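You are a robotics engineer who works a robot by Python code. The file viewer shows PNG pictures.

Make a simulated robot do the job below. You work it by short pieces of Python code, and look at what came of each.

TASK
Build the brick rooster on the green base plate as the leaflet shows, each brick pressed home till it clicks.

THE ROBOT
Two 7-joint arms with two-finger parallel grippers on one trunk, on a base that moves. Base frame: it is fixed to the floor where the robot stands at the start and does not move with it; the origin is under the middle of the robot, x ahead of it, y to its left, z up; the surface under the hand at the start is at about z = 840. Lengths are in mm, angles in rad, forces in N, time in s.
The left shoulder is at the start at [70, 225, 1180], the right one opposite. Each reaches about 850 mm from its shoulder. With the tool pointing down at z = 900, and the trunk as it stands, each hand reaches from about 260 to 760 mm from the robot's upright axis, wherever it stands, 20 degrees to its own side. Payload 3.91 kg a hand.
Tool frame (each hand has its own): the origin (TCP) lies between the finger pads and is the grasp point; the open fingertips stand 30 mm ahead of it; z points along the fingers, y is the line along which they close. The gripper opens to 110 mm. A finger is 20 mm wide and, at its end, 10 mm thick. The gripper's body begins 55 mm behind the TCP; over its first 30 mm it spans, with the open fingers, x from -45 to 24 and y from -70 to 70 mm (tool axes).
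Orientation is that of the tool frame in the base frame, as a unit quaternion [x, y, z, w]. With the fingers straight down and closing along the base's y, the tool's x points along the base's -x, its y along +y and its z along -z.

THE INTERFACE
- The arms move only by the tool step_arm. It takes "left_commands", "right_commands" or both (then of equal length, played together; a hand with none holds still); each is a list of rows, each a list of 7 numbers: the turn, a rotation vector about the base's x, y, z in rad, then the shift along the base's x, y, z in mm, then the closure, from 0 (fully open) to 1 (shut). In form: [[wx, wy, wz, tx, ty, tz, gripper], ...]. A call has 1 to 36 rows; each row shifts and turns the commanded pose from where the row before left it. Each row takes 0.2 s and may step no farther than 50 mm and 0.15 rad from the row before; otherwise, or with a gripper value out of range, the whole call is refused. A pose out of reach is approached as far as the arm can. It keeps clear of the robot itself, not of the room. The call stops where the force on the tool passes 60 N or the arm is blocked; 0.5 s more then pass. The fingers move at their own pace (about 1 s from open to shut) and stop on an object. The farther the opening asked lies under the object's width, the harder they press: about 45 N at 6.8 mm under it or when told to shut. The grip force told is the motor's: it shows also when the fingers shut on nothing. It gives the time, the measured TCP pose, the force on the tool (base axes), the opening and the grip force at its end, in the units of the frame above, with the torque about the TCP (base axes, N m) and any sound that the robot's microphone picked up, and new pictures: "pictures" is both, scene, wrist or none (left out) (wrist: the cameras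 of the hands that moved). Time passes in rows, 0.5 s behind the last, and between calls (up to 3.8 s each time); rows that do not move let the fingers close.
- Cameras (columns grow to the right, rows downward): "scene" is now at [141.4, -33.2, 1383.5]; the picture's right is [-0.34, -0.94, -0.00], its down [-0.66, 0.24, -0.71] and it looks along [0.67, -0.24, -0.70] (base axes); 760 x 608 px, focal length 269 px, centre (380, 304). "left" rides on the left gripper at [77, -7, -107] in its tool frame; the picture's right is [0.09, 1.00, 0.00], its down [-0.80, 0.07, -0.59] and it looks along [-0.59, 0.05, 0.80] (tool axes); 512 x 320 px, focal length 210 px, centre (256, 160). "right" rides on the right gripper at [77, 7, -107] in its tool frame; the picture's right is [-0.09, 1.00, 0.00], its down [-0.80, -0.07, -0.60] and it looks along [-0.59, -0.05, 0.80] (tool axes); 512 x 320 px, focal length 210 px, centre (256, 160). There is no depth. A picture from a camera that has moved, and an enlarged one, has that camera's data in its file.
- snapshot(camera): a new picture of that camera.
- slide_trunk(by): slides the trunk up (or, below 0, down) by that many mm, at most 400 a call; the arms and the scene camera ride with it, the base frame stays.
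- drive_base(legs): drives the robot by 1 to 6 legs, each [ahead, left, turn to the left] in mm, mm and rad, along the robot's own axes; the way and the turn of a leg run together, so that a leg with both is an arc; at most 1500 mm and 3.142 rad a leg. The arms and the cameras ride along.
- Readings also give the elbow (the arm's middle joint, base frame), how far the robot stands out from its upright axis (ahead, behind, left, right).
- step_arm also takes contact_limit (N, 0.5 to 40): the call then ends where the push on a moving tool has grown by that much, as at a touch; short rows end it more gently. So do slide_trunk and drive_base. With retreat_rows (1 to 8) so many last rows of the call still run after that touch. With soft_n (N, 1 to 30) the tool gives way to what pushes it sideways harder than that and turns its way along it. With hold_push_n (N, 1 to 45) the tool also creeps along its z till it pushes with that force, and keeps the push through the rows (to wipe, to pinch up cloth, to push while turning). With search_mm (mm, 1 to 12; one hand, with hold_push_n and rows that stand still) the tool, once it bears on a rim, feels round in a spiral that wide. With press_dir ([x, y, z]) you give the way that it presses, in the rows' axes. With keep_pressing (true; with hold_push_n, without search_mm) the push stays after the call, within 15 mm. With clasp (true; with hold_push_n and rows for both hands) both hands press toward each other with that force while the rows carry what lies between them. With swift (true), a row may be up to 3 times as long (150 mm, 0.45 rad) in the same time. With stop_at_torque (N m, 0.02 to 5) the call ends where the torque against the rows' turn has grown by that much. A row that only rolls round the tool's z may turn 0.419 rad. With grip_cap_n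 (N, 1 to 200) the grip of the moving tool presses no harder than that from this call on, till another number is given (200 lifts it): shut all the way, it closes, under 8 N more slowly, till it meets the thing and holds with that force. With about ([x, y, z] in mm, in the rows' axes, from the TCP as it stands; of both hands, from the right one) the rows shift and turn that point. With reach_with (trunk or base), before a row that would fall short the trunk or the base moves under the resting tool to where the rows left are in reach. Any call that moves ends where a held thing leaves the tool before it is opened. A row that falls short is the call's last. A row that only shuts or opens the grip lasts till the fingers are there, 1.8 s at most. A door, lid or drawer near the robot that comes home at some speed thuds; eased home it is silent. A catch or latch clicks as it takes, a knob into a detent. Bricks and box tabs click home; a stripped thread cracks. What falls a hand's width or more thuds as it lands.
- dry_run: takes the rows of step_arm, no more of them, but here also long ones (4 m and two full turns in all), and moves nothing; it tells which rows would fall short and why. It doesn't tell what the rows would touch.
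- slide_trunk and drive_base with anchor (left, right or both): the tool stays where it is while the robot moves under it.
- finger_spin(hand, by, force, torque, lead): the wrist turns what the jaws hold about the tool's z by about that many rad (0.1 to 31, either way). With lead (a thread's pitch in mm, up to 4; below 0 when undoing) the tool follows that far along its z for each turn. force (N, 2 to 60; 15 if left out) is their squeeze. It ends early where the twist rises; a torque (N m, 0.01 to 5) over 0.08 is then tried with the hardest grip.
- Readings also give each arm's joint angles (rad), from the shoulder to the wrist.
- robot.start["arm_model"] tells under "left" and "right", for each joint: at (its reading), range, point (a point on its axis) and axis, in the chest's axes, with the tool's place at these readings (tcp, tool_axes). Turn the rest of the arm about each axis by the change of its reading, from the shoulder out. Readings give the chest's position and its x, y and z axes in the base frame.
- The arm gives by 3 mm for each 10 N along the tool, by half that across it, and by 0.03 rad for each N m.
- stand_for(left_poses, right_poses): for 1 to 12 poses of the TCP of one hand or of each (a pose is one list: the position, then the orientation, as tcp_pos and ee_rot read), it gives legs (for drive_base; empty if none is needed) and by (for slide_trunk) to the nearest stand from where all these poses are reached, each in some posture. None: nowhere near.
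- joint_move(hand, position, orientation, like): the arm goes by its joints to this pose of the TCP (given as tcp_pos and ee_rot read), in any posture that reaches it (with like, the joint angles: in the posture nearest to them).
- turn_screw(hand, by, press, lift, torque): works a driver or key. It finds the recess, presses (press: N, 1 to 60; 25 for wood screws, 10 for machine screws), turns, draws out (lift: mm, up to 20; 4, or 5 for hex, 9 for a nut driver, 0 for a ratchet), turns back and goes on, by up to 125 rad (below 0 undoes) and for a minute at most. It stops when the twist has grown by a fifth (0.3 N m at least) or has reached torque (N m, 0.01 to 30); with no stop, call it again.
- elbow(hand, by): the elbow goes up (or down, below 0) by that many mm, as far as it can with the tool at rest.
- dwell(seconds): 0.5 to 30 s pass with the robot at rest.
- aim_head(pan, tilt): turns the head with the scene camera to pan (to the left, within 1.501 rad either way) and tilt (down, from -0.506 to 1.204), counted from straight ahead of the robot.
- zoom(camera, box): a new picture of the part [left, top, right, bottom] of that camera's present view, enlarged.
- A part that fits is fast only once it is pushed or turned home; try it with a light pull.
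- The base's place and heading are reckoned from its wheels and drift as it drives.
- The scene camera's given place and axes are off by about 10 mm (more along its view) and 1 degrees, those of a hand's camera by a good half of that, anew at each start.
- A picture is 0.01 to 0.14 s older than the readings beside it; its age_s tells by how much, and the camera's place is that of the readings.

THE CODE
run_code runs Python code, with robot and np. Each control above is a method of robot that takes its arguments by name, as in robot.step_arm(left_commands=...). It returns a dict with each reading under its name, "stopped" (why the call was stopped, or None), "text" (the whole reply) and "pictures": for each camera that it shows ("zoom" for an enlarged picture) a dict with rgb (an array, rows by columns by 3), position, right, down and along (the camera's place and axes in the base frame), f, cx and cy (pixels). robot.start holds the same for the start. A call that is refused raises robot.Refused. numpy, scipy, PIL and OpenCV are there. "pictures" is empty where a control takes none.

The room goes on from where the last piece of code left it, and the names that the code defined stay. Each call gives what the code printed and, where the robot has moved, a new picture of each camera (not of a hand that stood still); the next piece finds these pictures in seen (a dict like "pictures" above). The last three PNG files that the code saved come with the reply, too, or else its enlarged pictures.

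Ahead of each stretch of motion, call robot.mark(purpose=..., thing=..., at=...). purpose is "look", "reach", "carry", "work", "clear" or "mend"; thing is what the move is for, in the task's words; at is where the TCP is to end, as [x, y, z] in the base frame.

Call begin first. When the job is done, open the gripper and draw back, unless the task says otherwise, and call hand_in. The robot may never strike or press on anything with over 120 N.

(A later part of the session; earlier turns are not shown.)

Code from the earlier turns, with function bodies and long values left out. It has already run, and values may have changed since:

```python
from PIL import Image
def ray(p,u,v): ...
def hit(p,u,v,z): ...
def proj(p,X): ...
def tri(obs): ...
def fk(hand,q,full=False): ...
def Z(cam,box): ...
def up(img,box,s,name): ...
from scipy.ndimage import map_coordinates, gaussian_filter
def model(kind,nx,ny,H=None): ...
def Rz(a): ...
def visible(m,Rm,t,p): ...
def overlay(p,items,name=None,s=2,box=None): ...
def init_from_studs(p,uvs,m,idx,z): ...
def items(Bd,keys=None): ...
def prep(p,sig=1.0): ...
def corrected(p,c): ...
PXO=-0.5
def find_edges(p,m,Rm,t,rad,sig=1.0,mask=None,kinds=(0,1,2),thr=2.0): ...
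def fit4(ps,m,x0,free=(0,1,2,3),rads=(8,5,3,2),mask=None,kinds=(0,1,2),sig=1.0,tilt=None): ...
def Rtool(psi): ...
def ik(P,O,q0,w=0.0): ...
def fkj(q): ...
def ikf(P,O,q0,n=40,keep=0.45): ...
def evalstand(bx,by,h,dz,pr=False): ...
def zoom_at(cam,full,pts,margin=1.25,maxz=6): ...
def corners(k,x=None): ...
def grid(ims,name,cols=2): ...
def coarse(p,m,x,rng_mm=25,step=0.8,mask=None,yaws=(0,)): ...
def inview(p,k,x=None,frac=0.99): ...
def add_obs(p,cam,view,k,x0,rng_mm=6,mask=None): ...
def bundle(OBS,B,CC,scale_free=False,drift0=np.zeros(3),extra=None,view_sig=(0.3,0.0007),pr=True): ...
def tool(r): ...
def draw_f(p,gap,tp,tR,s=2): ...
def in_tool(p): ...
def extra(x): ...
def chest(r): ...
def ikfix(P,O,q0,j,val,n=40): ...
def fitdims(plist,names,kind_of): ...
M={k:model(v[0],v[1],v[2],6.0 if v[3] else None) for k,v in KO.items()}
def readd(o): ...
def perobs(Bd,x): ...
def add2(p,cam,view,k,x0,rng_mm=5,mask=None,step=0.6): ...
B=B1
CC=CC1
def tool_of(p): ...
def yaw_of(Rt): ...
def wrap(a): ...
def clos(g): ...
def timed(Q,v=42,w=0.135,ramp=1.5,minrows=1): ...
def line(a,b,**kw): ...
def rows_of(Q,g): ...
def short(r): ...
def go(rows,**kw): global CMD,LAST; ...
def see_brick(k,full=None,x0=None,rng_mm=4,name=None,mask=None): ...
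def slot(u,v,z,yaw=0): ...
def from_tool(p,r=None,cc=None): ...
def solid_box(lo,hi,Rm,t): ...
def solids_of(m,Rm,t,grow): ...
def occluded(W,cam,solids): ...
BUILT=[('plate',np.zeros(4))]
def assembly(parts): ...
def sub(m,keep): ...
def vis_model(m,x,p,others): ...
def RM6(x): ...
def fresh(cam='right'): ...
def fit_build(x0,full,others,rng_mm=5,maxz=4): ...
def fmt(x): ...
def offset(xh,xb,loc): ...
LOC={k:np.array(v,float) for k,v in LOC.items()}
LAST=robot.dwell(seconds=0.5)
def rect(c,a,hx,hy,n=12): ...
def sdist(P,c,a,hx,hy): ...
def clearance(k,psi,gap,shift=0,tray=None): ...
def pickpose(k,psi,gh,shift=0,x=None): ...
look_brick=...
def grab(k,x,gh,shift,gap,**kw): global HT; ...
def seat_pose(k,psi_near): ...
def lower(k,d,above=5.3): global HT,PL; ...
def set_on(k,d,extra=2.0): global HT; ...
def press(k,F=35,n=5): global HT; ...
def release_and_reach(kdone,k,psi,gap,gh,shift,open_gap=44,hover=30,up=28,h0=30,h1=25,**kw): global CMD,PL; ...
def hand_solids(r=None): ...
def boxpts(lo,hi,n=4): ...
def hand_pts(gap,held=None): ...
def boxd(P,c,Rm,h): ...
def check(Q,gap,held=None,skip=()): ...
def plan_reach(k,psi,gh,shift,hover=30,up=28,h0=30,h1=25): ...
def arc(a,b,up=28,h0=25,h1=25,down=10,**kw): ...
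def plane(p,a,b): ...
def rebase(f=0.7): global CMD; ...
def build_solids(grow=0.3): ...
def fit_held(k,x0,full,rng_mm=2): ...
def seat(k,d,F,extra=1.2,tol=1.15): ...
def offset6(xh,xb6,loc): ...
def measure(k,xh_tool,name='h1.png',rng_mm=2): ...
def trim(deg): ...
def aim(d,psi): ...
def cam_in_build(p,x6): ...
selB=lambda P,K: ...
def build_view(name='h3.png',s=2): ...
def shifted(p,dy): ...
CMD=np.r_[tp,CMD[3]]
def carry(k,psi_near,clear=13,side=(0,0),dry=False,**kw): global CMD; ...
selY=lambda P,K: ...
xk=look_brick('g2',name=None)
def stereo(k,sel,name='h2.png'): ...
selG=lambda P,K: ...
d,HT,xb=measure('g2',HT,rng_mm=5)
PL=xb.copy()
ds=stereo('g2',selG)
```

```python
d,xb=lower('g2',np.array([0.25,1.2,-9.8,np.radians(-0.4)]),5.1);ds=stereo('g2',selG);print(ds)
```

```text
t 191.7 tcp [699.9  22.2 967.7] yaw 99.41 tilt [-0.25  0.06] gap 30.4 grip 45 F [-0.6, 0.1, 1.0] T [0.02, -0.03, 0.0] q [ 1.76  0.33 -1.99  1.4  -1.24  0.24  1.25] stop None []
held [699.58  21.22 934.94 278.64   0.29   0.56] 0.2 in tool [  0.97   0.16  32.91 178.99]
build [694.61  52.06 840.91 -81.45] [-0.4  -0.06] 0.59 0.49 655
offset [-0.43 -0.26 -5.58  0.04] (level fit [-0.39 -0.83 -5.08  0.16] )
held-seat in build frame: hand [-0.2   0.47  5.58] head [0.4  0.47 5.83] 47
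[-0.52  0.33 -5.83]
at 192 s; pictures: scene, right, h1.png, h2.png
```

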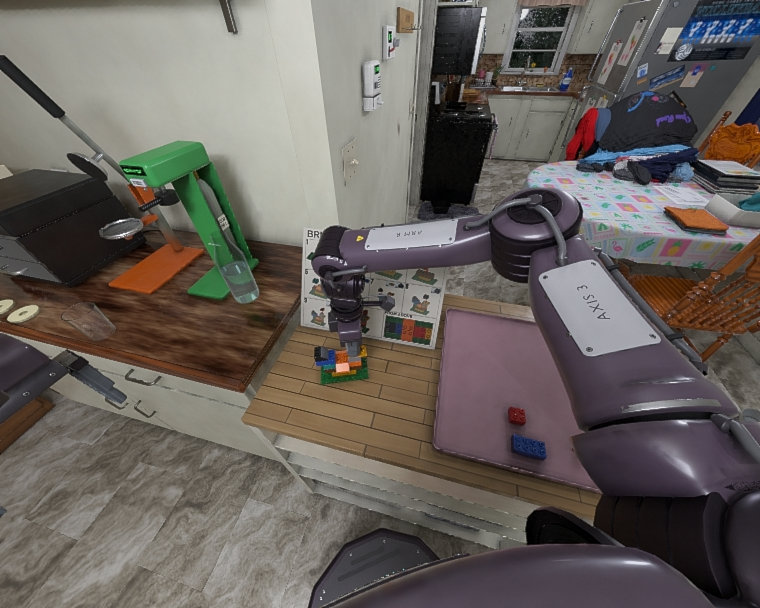

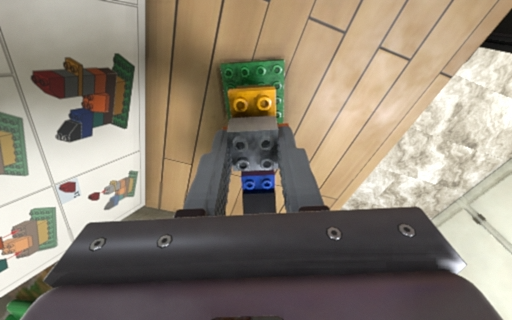

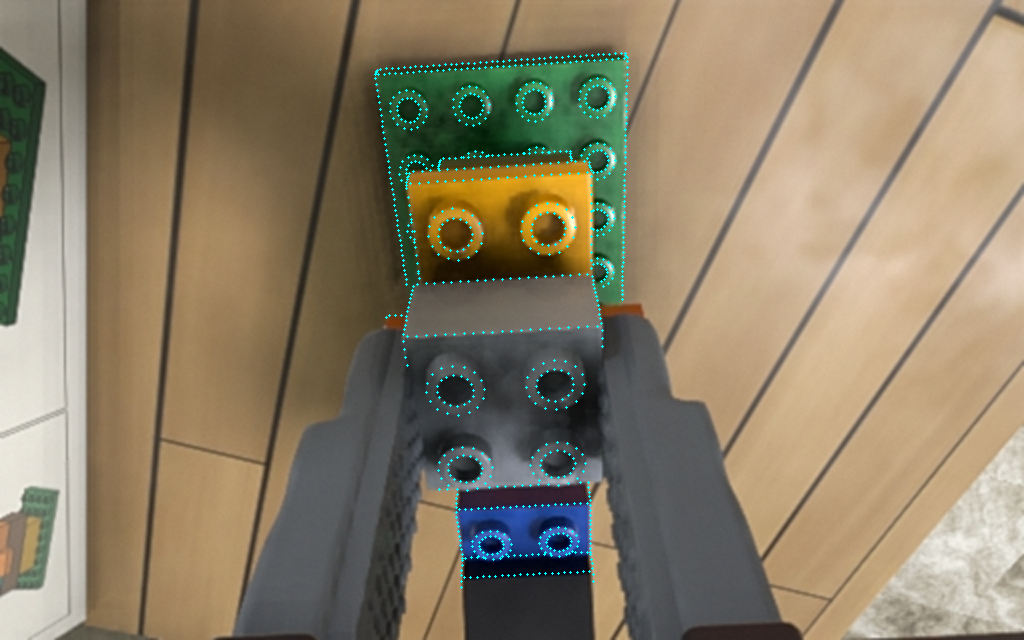

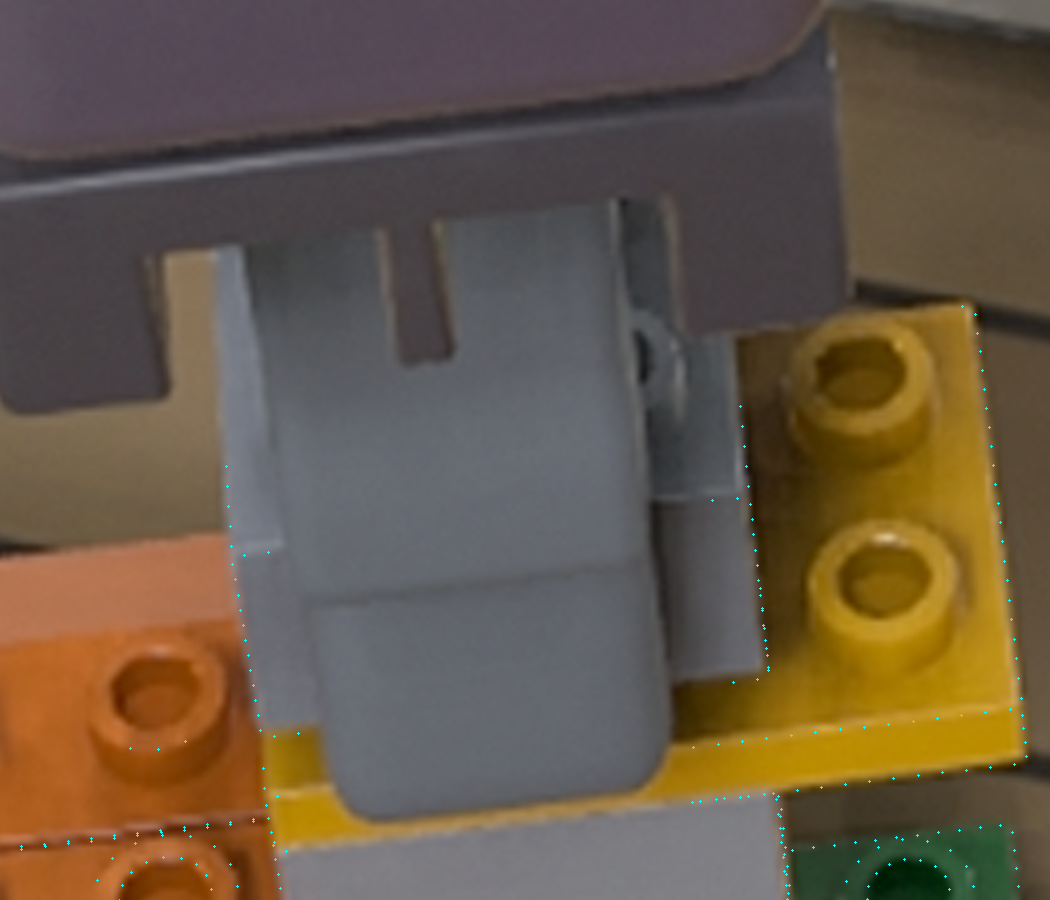

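```python
d,xb=set_on('g2',np.array([-0.55,0.1,-5.8,0]),extra=1.0);ds=stereo('g2',selG);print(ds)
if ds[2]>-3.6 and np.hypot(ds[0],ds[1])<0.55: d,xb,ck=press('g2',22,4)
```

```text
t 192.9 tcp [698.1  22.3 965.9] yaw 99.33 tilt [-0.19  0.31] gap 30.4 grip 45 F [0.1, 0.1, 8.7] T [-0.02, 0.03, 0.03] q [ 1.76  0.34 -1.99  1.4  -1.24  0.23  1.26] stop None []
held [697.8   21.47 933.12 278.6    0.55   0.5 ] 0.25 in tool [  0.98   0.2   32.96 179.08]
build [693.28  52.45 841.73 -81.61] [-0.25  0.03] 0.53 0.46 680
offset [ 0.04 -0.37 -2.76 -0.1 ] (level fit [-0.   -0.68 -2.4  -0.03] )
held-seat in build frame: hand [-0.39  0.03  2.73] head [0.21 0.03 2.98] 47
[-0.06  0.2  -2.98]
t 193.9 tcp [698.3  22.  962.3] yaw 99.41 tilt [0.06 0.25] gap 30.4 grip 46 F [-1.1, -1.7, 20.9] T [-0.07, 0.04, 0.0] q [ 1.75  0.33 -2.    1.39 -1.23  0.23  1.25] stop None ['heard: click']
held [698.11  21.15 929.53 278.7    0.53   0.34] 0.27 in tool [  1.02   0.29  32.88 179.2 ]
build [693.65  52.08 841.18 -81.51] [-0.28 -0.05] 0.59 0.45 662
offset [ 0.1  -0.35  0.31 -0.14] (level fit [ 0.16 -0.65  0.56 -0.11] )
at 194 s; pictures: scene, right, h2.png, h1.png
```

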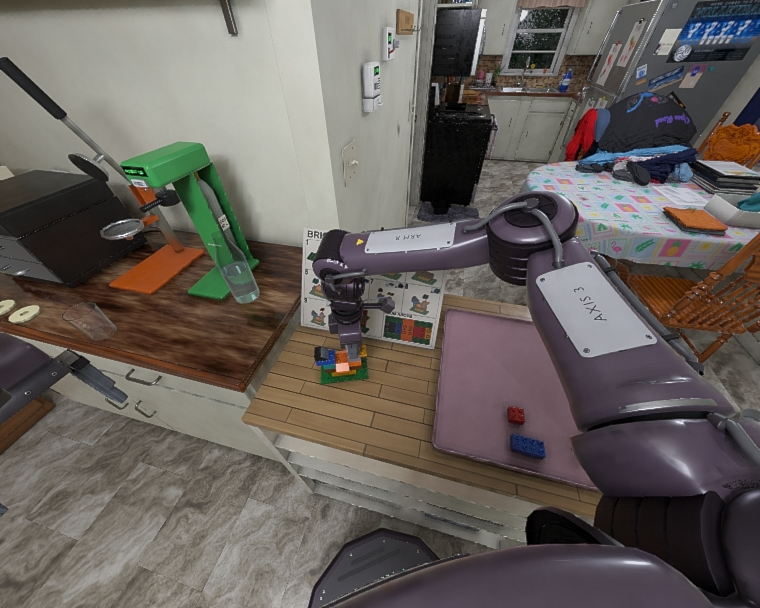

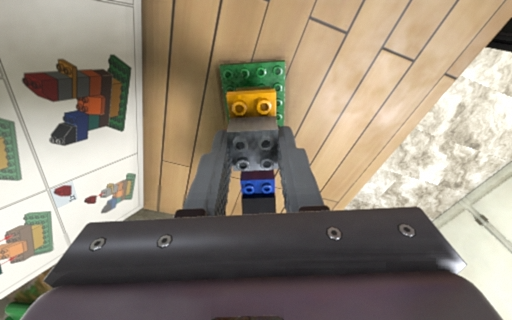

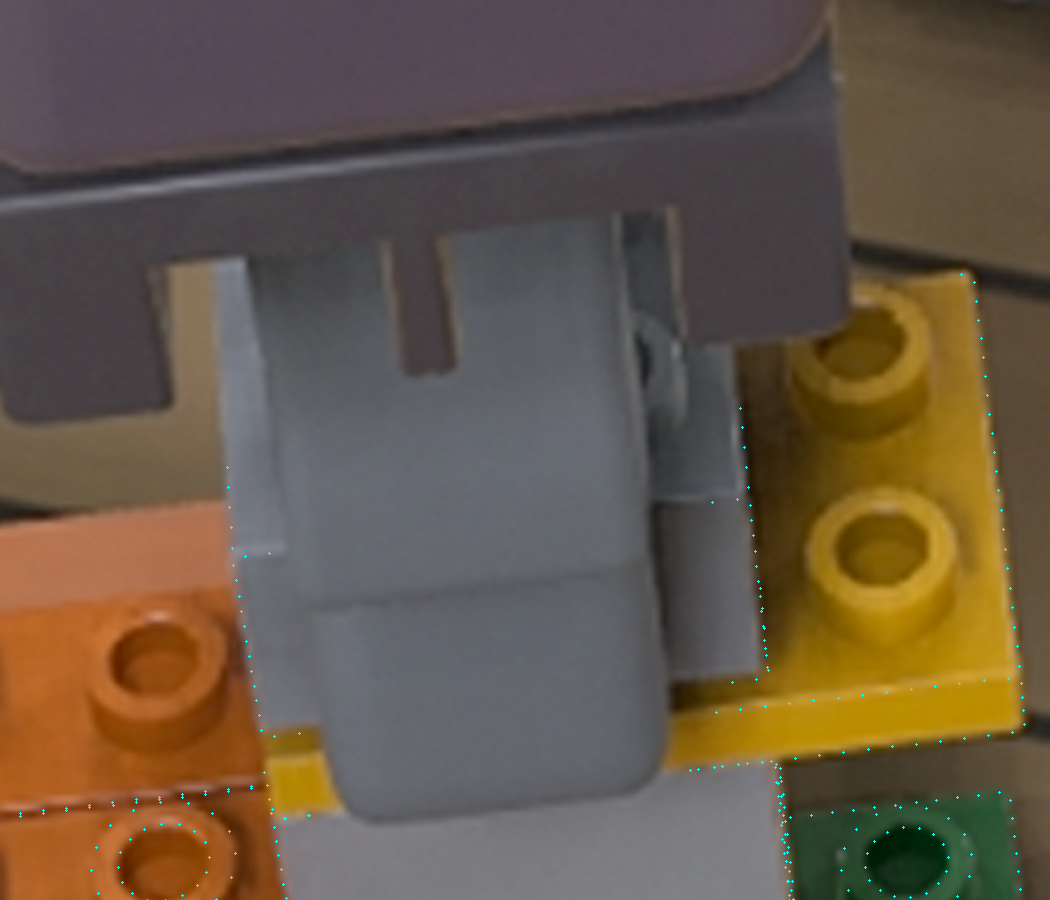

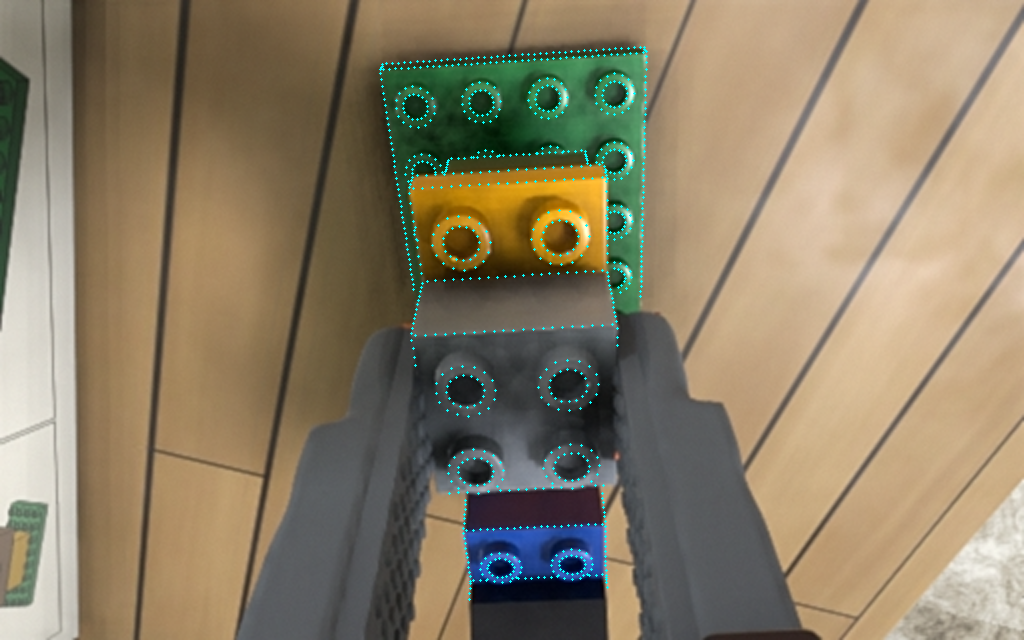

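```python
PL=np.array([693.8,51.9,840.8,np.radians(-81.5)]);BUILT.append(('g2',LOC['g2']));BOW=np.zeros(4)
check(plan_reach('rs',230,34,-1,up=30,h0=12,h1=18),48,skip=('rs','g2'))
xk=release_and_reach('g2','rs',230,48,34,-1,up=30,h0=12,h1=18,open_gap=44)
```

```text
clear [((8.0, 0.2), 'B_yp'), ((9.0, 0.0), 'B_g1'), ((23.8, 0.0), 'B_os1'), ((23.9, 0.0), 'B_os2'), ((24.8, 0.0), 'B_o22'), ((28.8, 17.2), 'b24')] leaflet (107.3, 0.0) zmax 994.0
20 [698.3   22.   962.3   99.41] -> [ 503.36 -490.03  909.24  230.18] every row is in reach
t 195.0 tcp [696.8  21.1 960.7] yaw 99.41 tilt [ 0. -0.] gap 43.6 grip 0 F [0.2, -0.3, -0.2] T [-0.02, 0.0, 0.0] q [ 1.75  0.34 -1.99  1.4  -1.24  0.22  1.26] stop None []
t 200.1 tcp [ 504.4 -491.5  907.8] yaw -130.20 tilt [-0.11 -0.3 ] gap 47.8 grip 0 F [-0.2, 0.7, -0.8] T [-0.02, 0.0, -0.01] q [ 1.37  2.14 -1.87  2.09 -1.11 -0.13 -2.19] stop None []
rs [ 506.69 -491.15  844.71 -130.3 ] vs map [ 3.97 -0.35 -0.52 -0.47] 0.41 218
at 200 s; pictures: scene, right, h1.png
```

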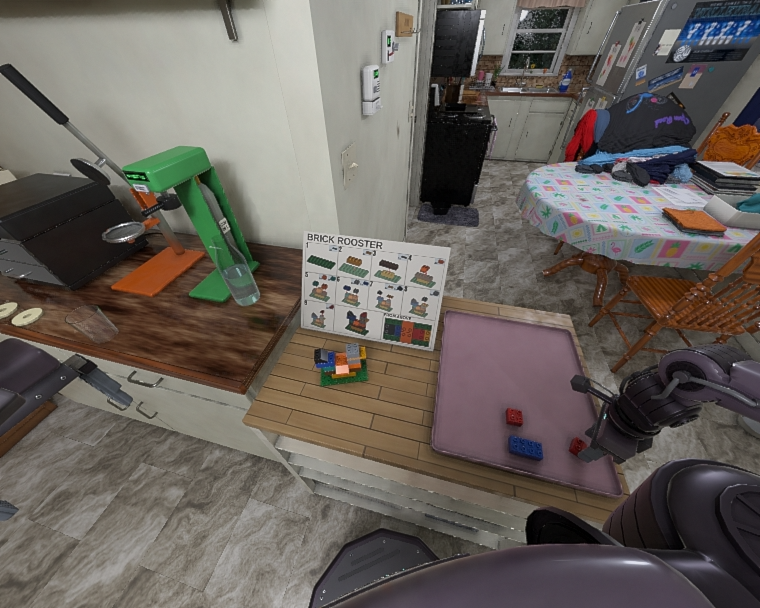

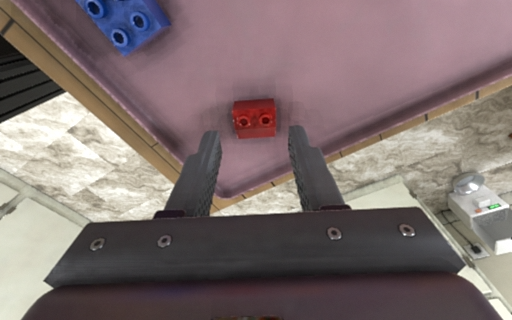

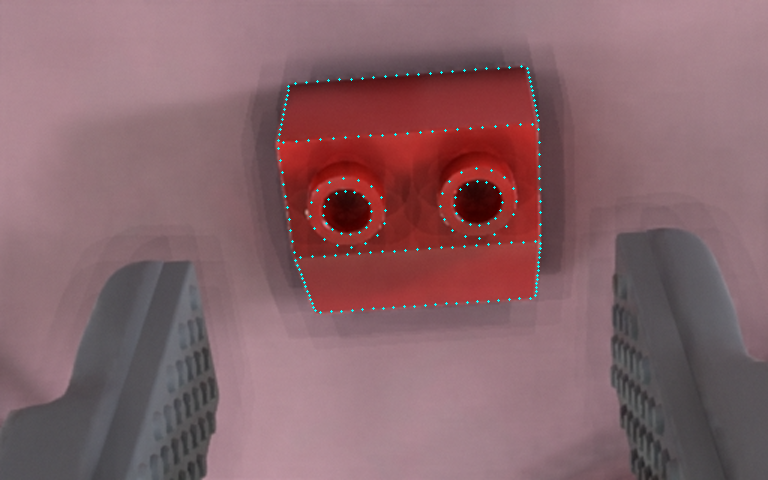

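```python
xk=look_brick('rs',name=None,rng_mm=7)
grab('rs',xk,34,-1,46)
if 28<LAST['right_finger_gap']<33:
    rebase(0.4)
    kw=dict(side=(0,0),up=32,h0=18,h1=22,down=9,ramp=2.8)
    Q=carry('rs',98,dry=True,**kw);check(Q,31,'rs')
    _=carry('rs',98,**kw)
```

```text
rs [ 506.68 -491.16  844.69 -130.3 ] vs map [ 3.96 -0.36 -0.55 -0.48] 0.4 218
move [  2.69   1.3  -29.11   0.28]
t 202.6 tcp [ 505.1 -490.2  878.1] yaw -129.69 tilt [-0.15  0.06] gap 30.6 grip 45 F [0.2, 1.1, 0.4] T [-0.02, -0.02, -0.01] q [ 1.37  2.08 -1.96  2.03 -1.01 -0.15 -2.21] stop None []
held [ 504.9  -490.32  845.49 -130.4    -0.23    1.  ] 0.32 in tool [ 0.18  0.19 32.26 -0.96]
24 [ 505.67 -489.32  879.31  230.46] -> [698.69  20.46 994.06  99.46] every row is in reach
clear [((6.2, 24.0), 'B_g2'), ((25.4, 24.0), 'B_yp'), ((31.4, 24.0), 'B_g1'), ((31.8, 3.8), 'b24'), ((37.2, 5.0), 'r22'), ((45.0, 24.0), 'B_b23')] leaflet (122.8, 24.0) zmax 1006.0
24 [ 505.67 -489.32  879.31  230.46] -> [698.69  20.46 994.06  99.46] every row is in reach
t 208.2 tcp [696.7  19.8 990.8] yaw 99.24 tilt [ 0.01 -0.16] gap 30.6 grip 45 F [-0.7, 0.6, -0.1] T [-0.02, 0.0, 0.01] q [ 1.81  0.34 -2.01  1.44 -1.24  0.27  1.28] stop None []
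at 208 s; pictures: scene, right, h2.png
```

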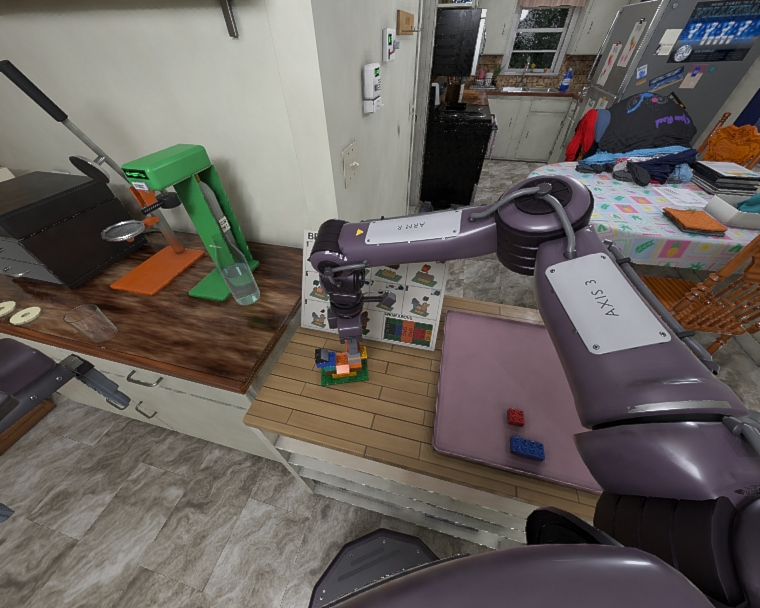

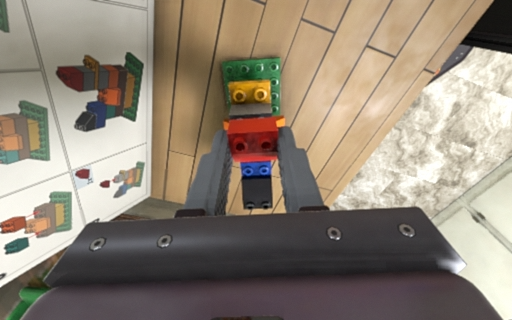

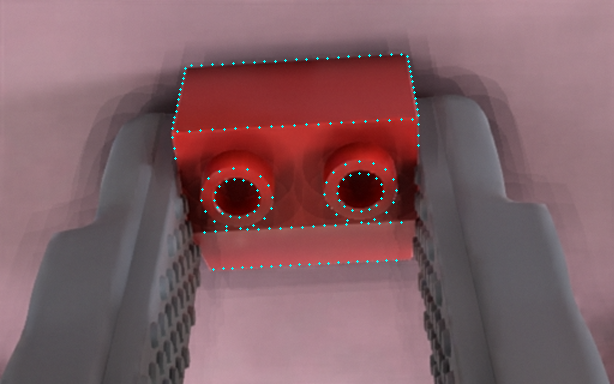

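```python
selR=lambda P,K:(K==0)&(np.abs(P[:,0])>12.5)&(P[:,1]>9)
d,HT,xb=measure('rs',HT,rng_mm=5);PL=xb.copy();ds=stereo('rs',selR);print(ds)
```

```text
held [696.39  19.56 958.65  98.85   0.61   0.28] 0.37 in tool [ 0.13  0.3  32.28 -0.4 ]
build [693.43  51.9  840.89 -81.58] [-0.38  0.09] 0.59 0.46 792
offset [ 1.75  1.18 -9.59 -0.44] (level fit [ 1.69  0.72 -9.63 -0.43] )
held-seat in build frame: hand [ 0.88 -1.9   9.56] head [ 0.78 -1.9   9.81] 35
[ 1.77  1.05 -9.81]
at 208 s; pictures: h1.png, h2.png
```

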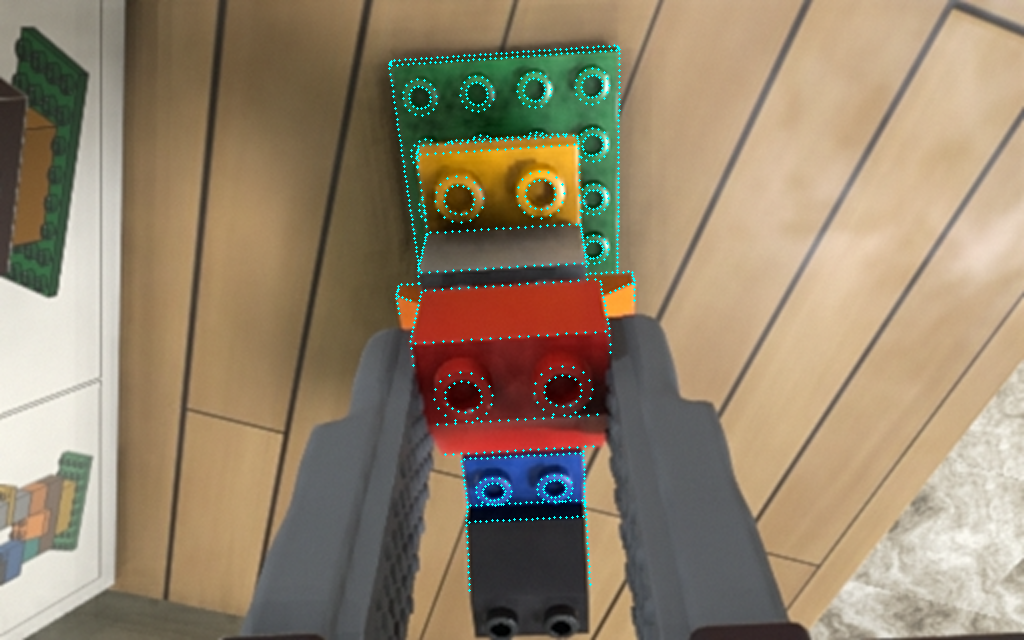

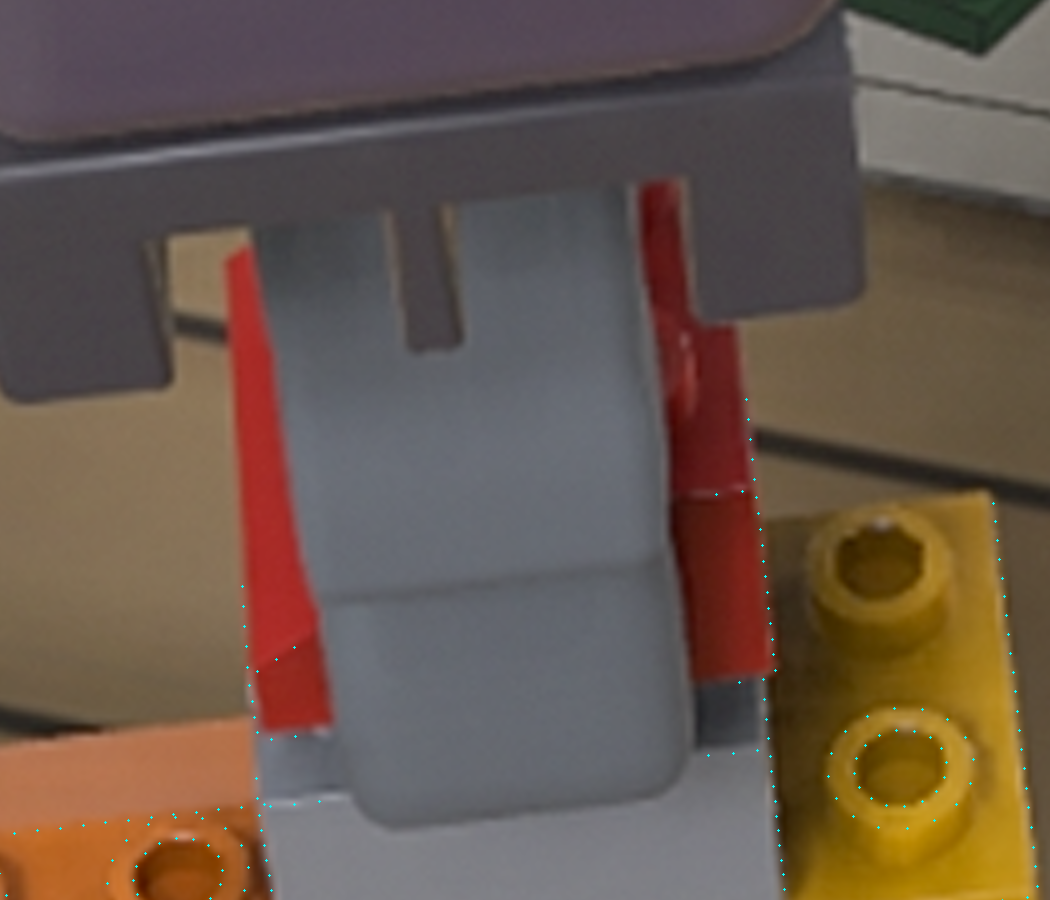

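```python
d,xb=lower('rs',np.array([1.55,0.9,-9.7,np.radians(-0.35)]),5.1);ds=stereo('rs',selR);print(ds)
```

```text
t 209.1 tcp [700.2  19.9 986. ] yaw 99.24 tilt [ 0.01 -0.16] gap 30.6 grip 45 F [0.4, 0.3, 0.4] T [-0.02, 0.0, -0.01] q [ 1.8   0.33 -2.02  1.42 -1.24  0.27  1.28] stop None []
held [699.67  19.75 953.68  98.99   0.55   0.78] 0.33 in tool [ 0.07  0.32 32.36 -0.49]
build [694.42  51.72 840.82 -81.53] [-0.38  0.06] 0.6 0.47 764
offset [-0.7   0.87 -4.93 -0.34] (level fit [-0.77  0.37 -4.82 -0.28] )
held-seat in build frame: hand [1.04 0.6  5.04] head [1.14 0.6  5.29] 40
[-0.76  1.04 -5.29]
at 209 s; pictures: scene, right, h1.png, h2.png
```

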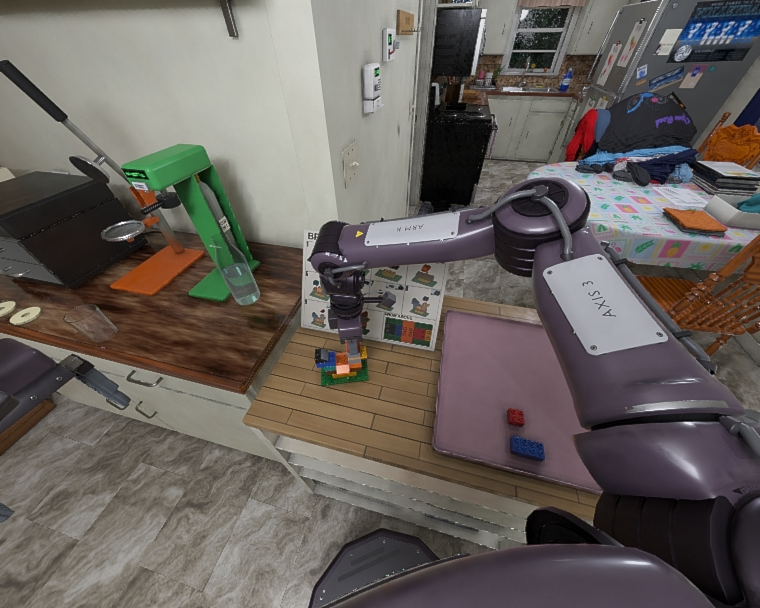

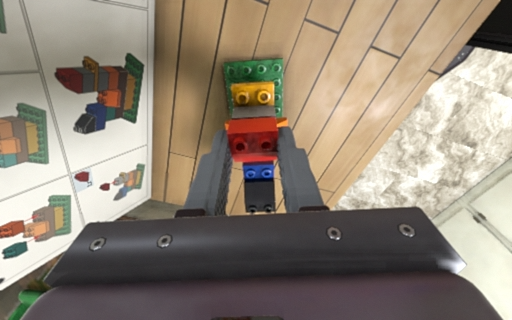

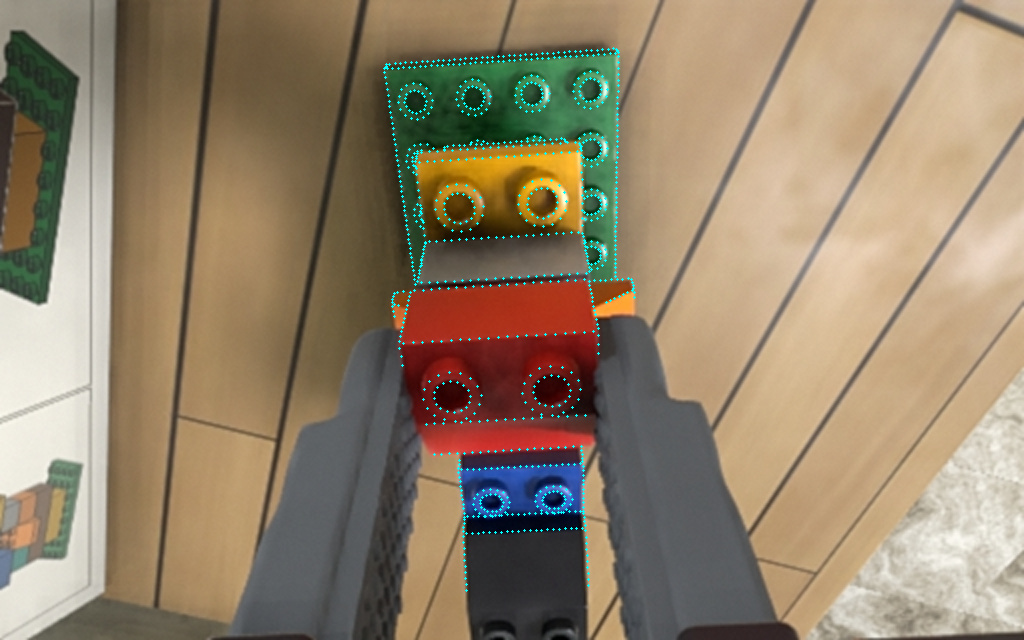

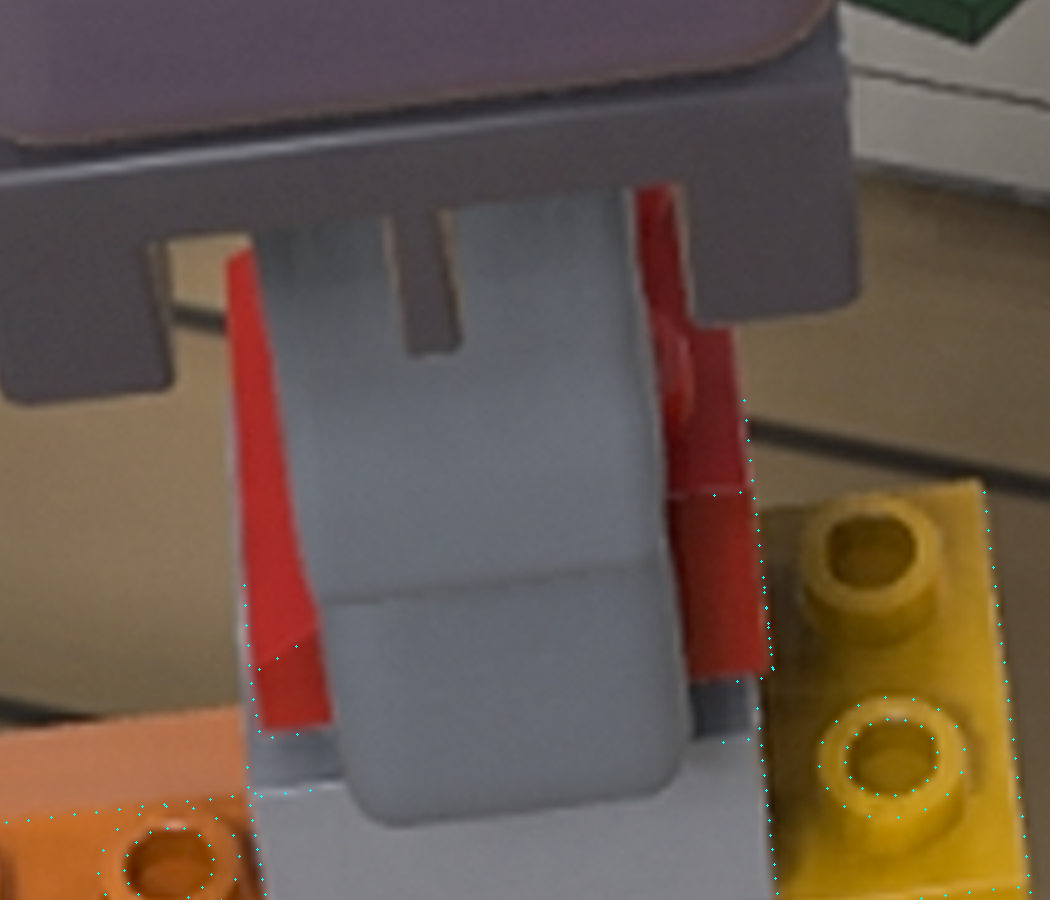

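```python
d,xb=set_on('rs',np.array([-0.7,0.6,-5.2,np.radians(-0.25)]),extra=1.0);ds=stereo('rs',selR);print(ds)
if ds[2]>-3.6 and np.hypot(ds[0],ds[1])<0.55: d,xb,ck=press('rs',22,4)
```

```text
t 210.4 tcp [698.6  21.3 984.6] yaw 98.60 tilt [ 0.1  -0.24] gap 30.6 grip 45 F [-0.2, -0.4, 7.0] T [0.01, -0.02, -0.02] q [ 1.8   0.33 -2.02  1.41 -1.24  0.26  1.28] stop None []
held [698.34  21.04 952.43  98.1    0.55   0.21] 0.3 in tool [ 0.12  0.33 32.26 -0.42]
build [693.89  52.   841.84 -81.89] [-0.38  0.07] 0.6 0.44 766
offset [ 0.12 -0.22 -2.6  -0.1 ] (level fit [ 0.05 -0.68 -2.5  -0.07] )
held-seat in build frame: hand [-0.23 -0.08  2.61] head [-0.33 -0.08  2.86] 40
[ 0.13 -0.32 -2.86]
t 211.4 tcp [698.8  21.3 979.6] yaw 98.60 tilt [ 0.1  -0.24] gap 30.6 grip 45 F [0.1, -1.8, 22.7] T [-0.12, 0.12, 0.01] q [ 1.79  0.32 -2.02  1.4  -1.23  0.26  1.28] stop None ['heard: click']
held [698.33  21.32 947.05  98.38   0.63   0.58] 0.33 in tool [-0.22  0.39 32.68 -0.26]
build [694.09  52.09 839.77 -81.88] [-0.27  0.06] 0.54 0.46 773
offset [ 0.23 -0.62  0.79 -0.22] (level fit [ 0.18 -0.92  0.85 -0.22] )
at 211 s; pictures: scene, right, h2.png, h1.png
```

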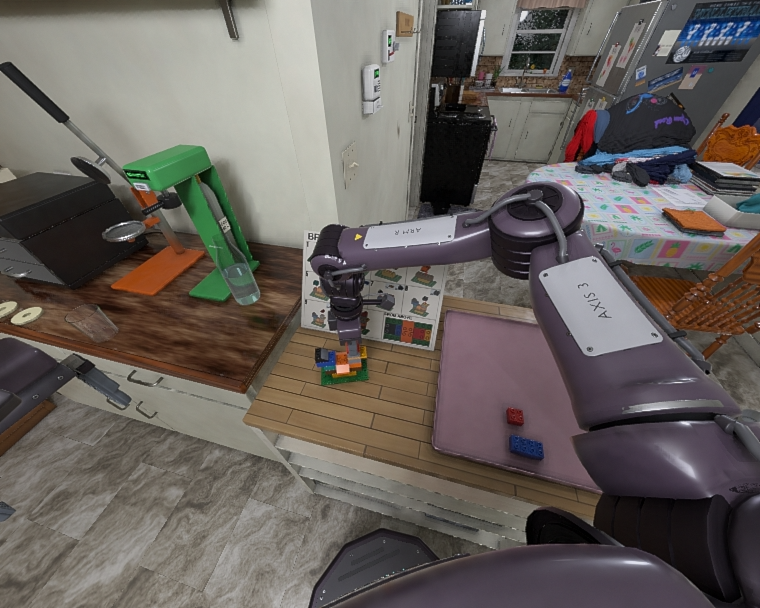

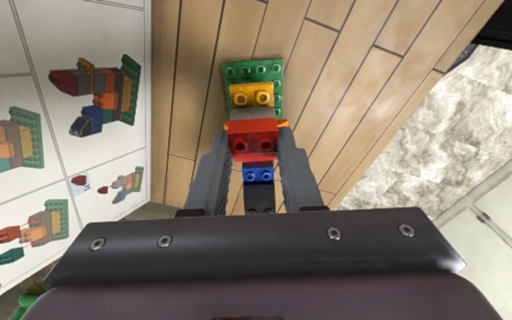

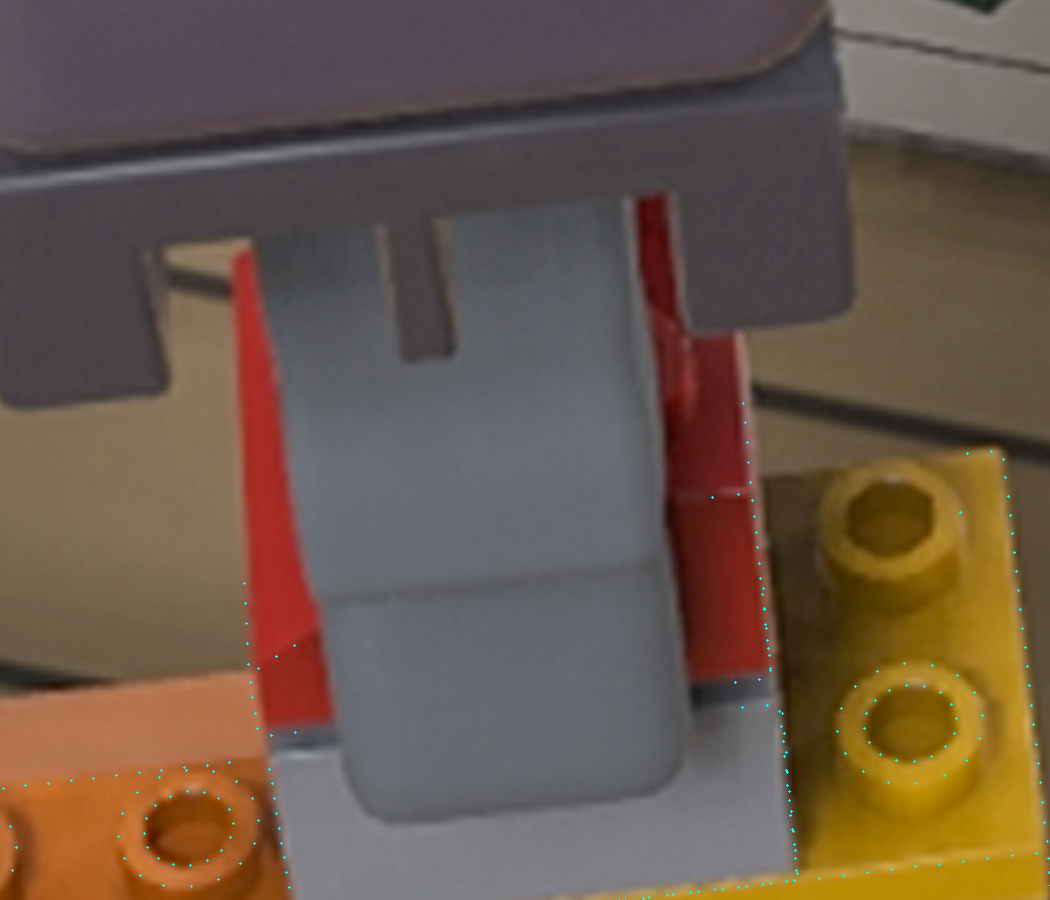

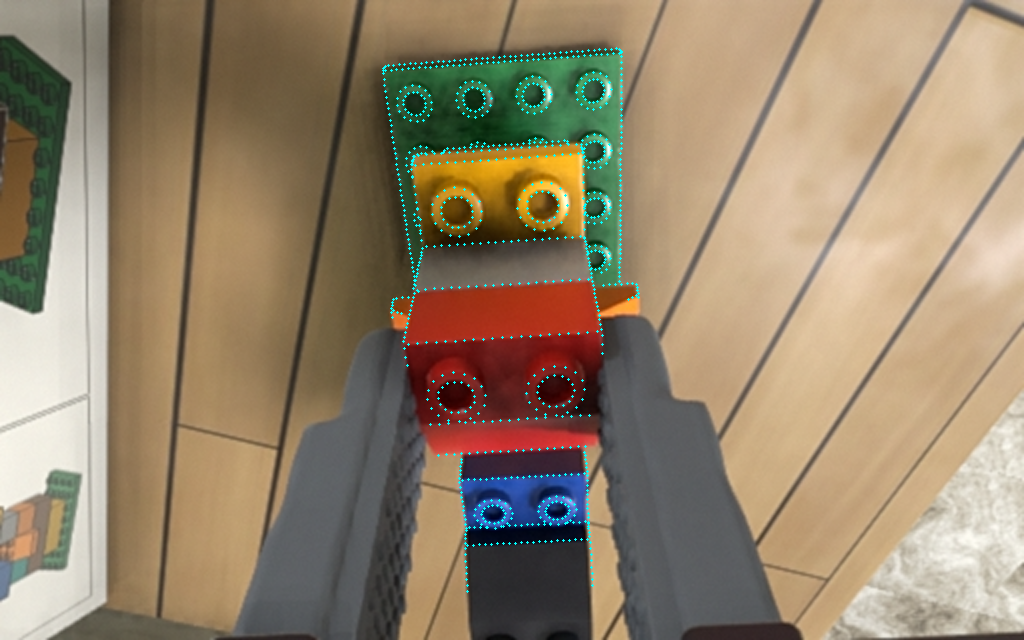

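```python
BUILT.append(('rs',LOC['rs']));PL=np.array([694.0,52.0,840.7,np.radians(-81.8)])
tp,tR=tool(LAST);rel=0.435*LAST['right_ft_force'][2]-0.3;st=np.r_[tp,CMD[3]];CMD=st-[0,0,rel,0]
end=np.r_[665,-150,1040,CMD[3]]
Q=arc(st,end,up=32,h0=25,h1=0,down=0,ramp=2.4);g=np.zeros(len(Q)-1);g[0]=clos(60)
rows=[[0,0,0,0,0,rel*.55,1],[0,0,0,0,0,rel*.45,1],[0,0,0,0,0,0,clos(48)]]+rows_of(Q,g)
check(Q,110,skip=('rs',));dr=robot.dry_run(right_commands=rows)['text'];print(dr)
if 'every row' in dr:
    robot.mark(purpose="clear",thing="finished brick rooster",at=end[:3].tolist());go(rows)
    ps,xs6=build_view('h3.png',1.6);Image.fromarray(ps['rgb']).resize((1216,973),Image.LANCZOS).save('h2.png')
    lf=Z('scene',[335,300,440,355]);Image.fromarray(lf['rgb']).save('h1.png')
```

```text
clear [((38.6, 0.0), 'B_g2'), ((41.7, 0.0), 'B_yp'), ((44.3, 0.0), 'B_g1'), ((47.2, 0.0), 'B_os2'), ((47.3, 0.0), 'B_os1'), ((56.2, 0.0), 'B_o22')] leaflet (89.2, 0.0) zmax 1040.0
every row is in reach
t 214.8 tcp [ 665.4 -151.3 1040.3] yaw 98.67 tilt [-0.09  0.07] gap 110.0 grip 0 F [-0.2, -1.3, -0.6] T [-0.03, -0.03, 0.01] q [ 2.07  0.9  -2.1   1.94 -1.33  0.23  1.19] stop None []
scene build [693.    54.26 841.83 -81.72  -0.05   0.43] 0.41 2459
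at 215 s; pictures: scene, right, h3.png, h2.png, h1.png
```

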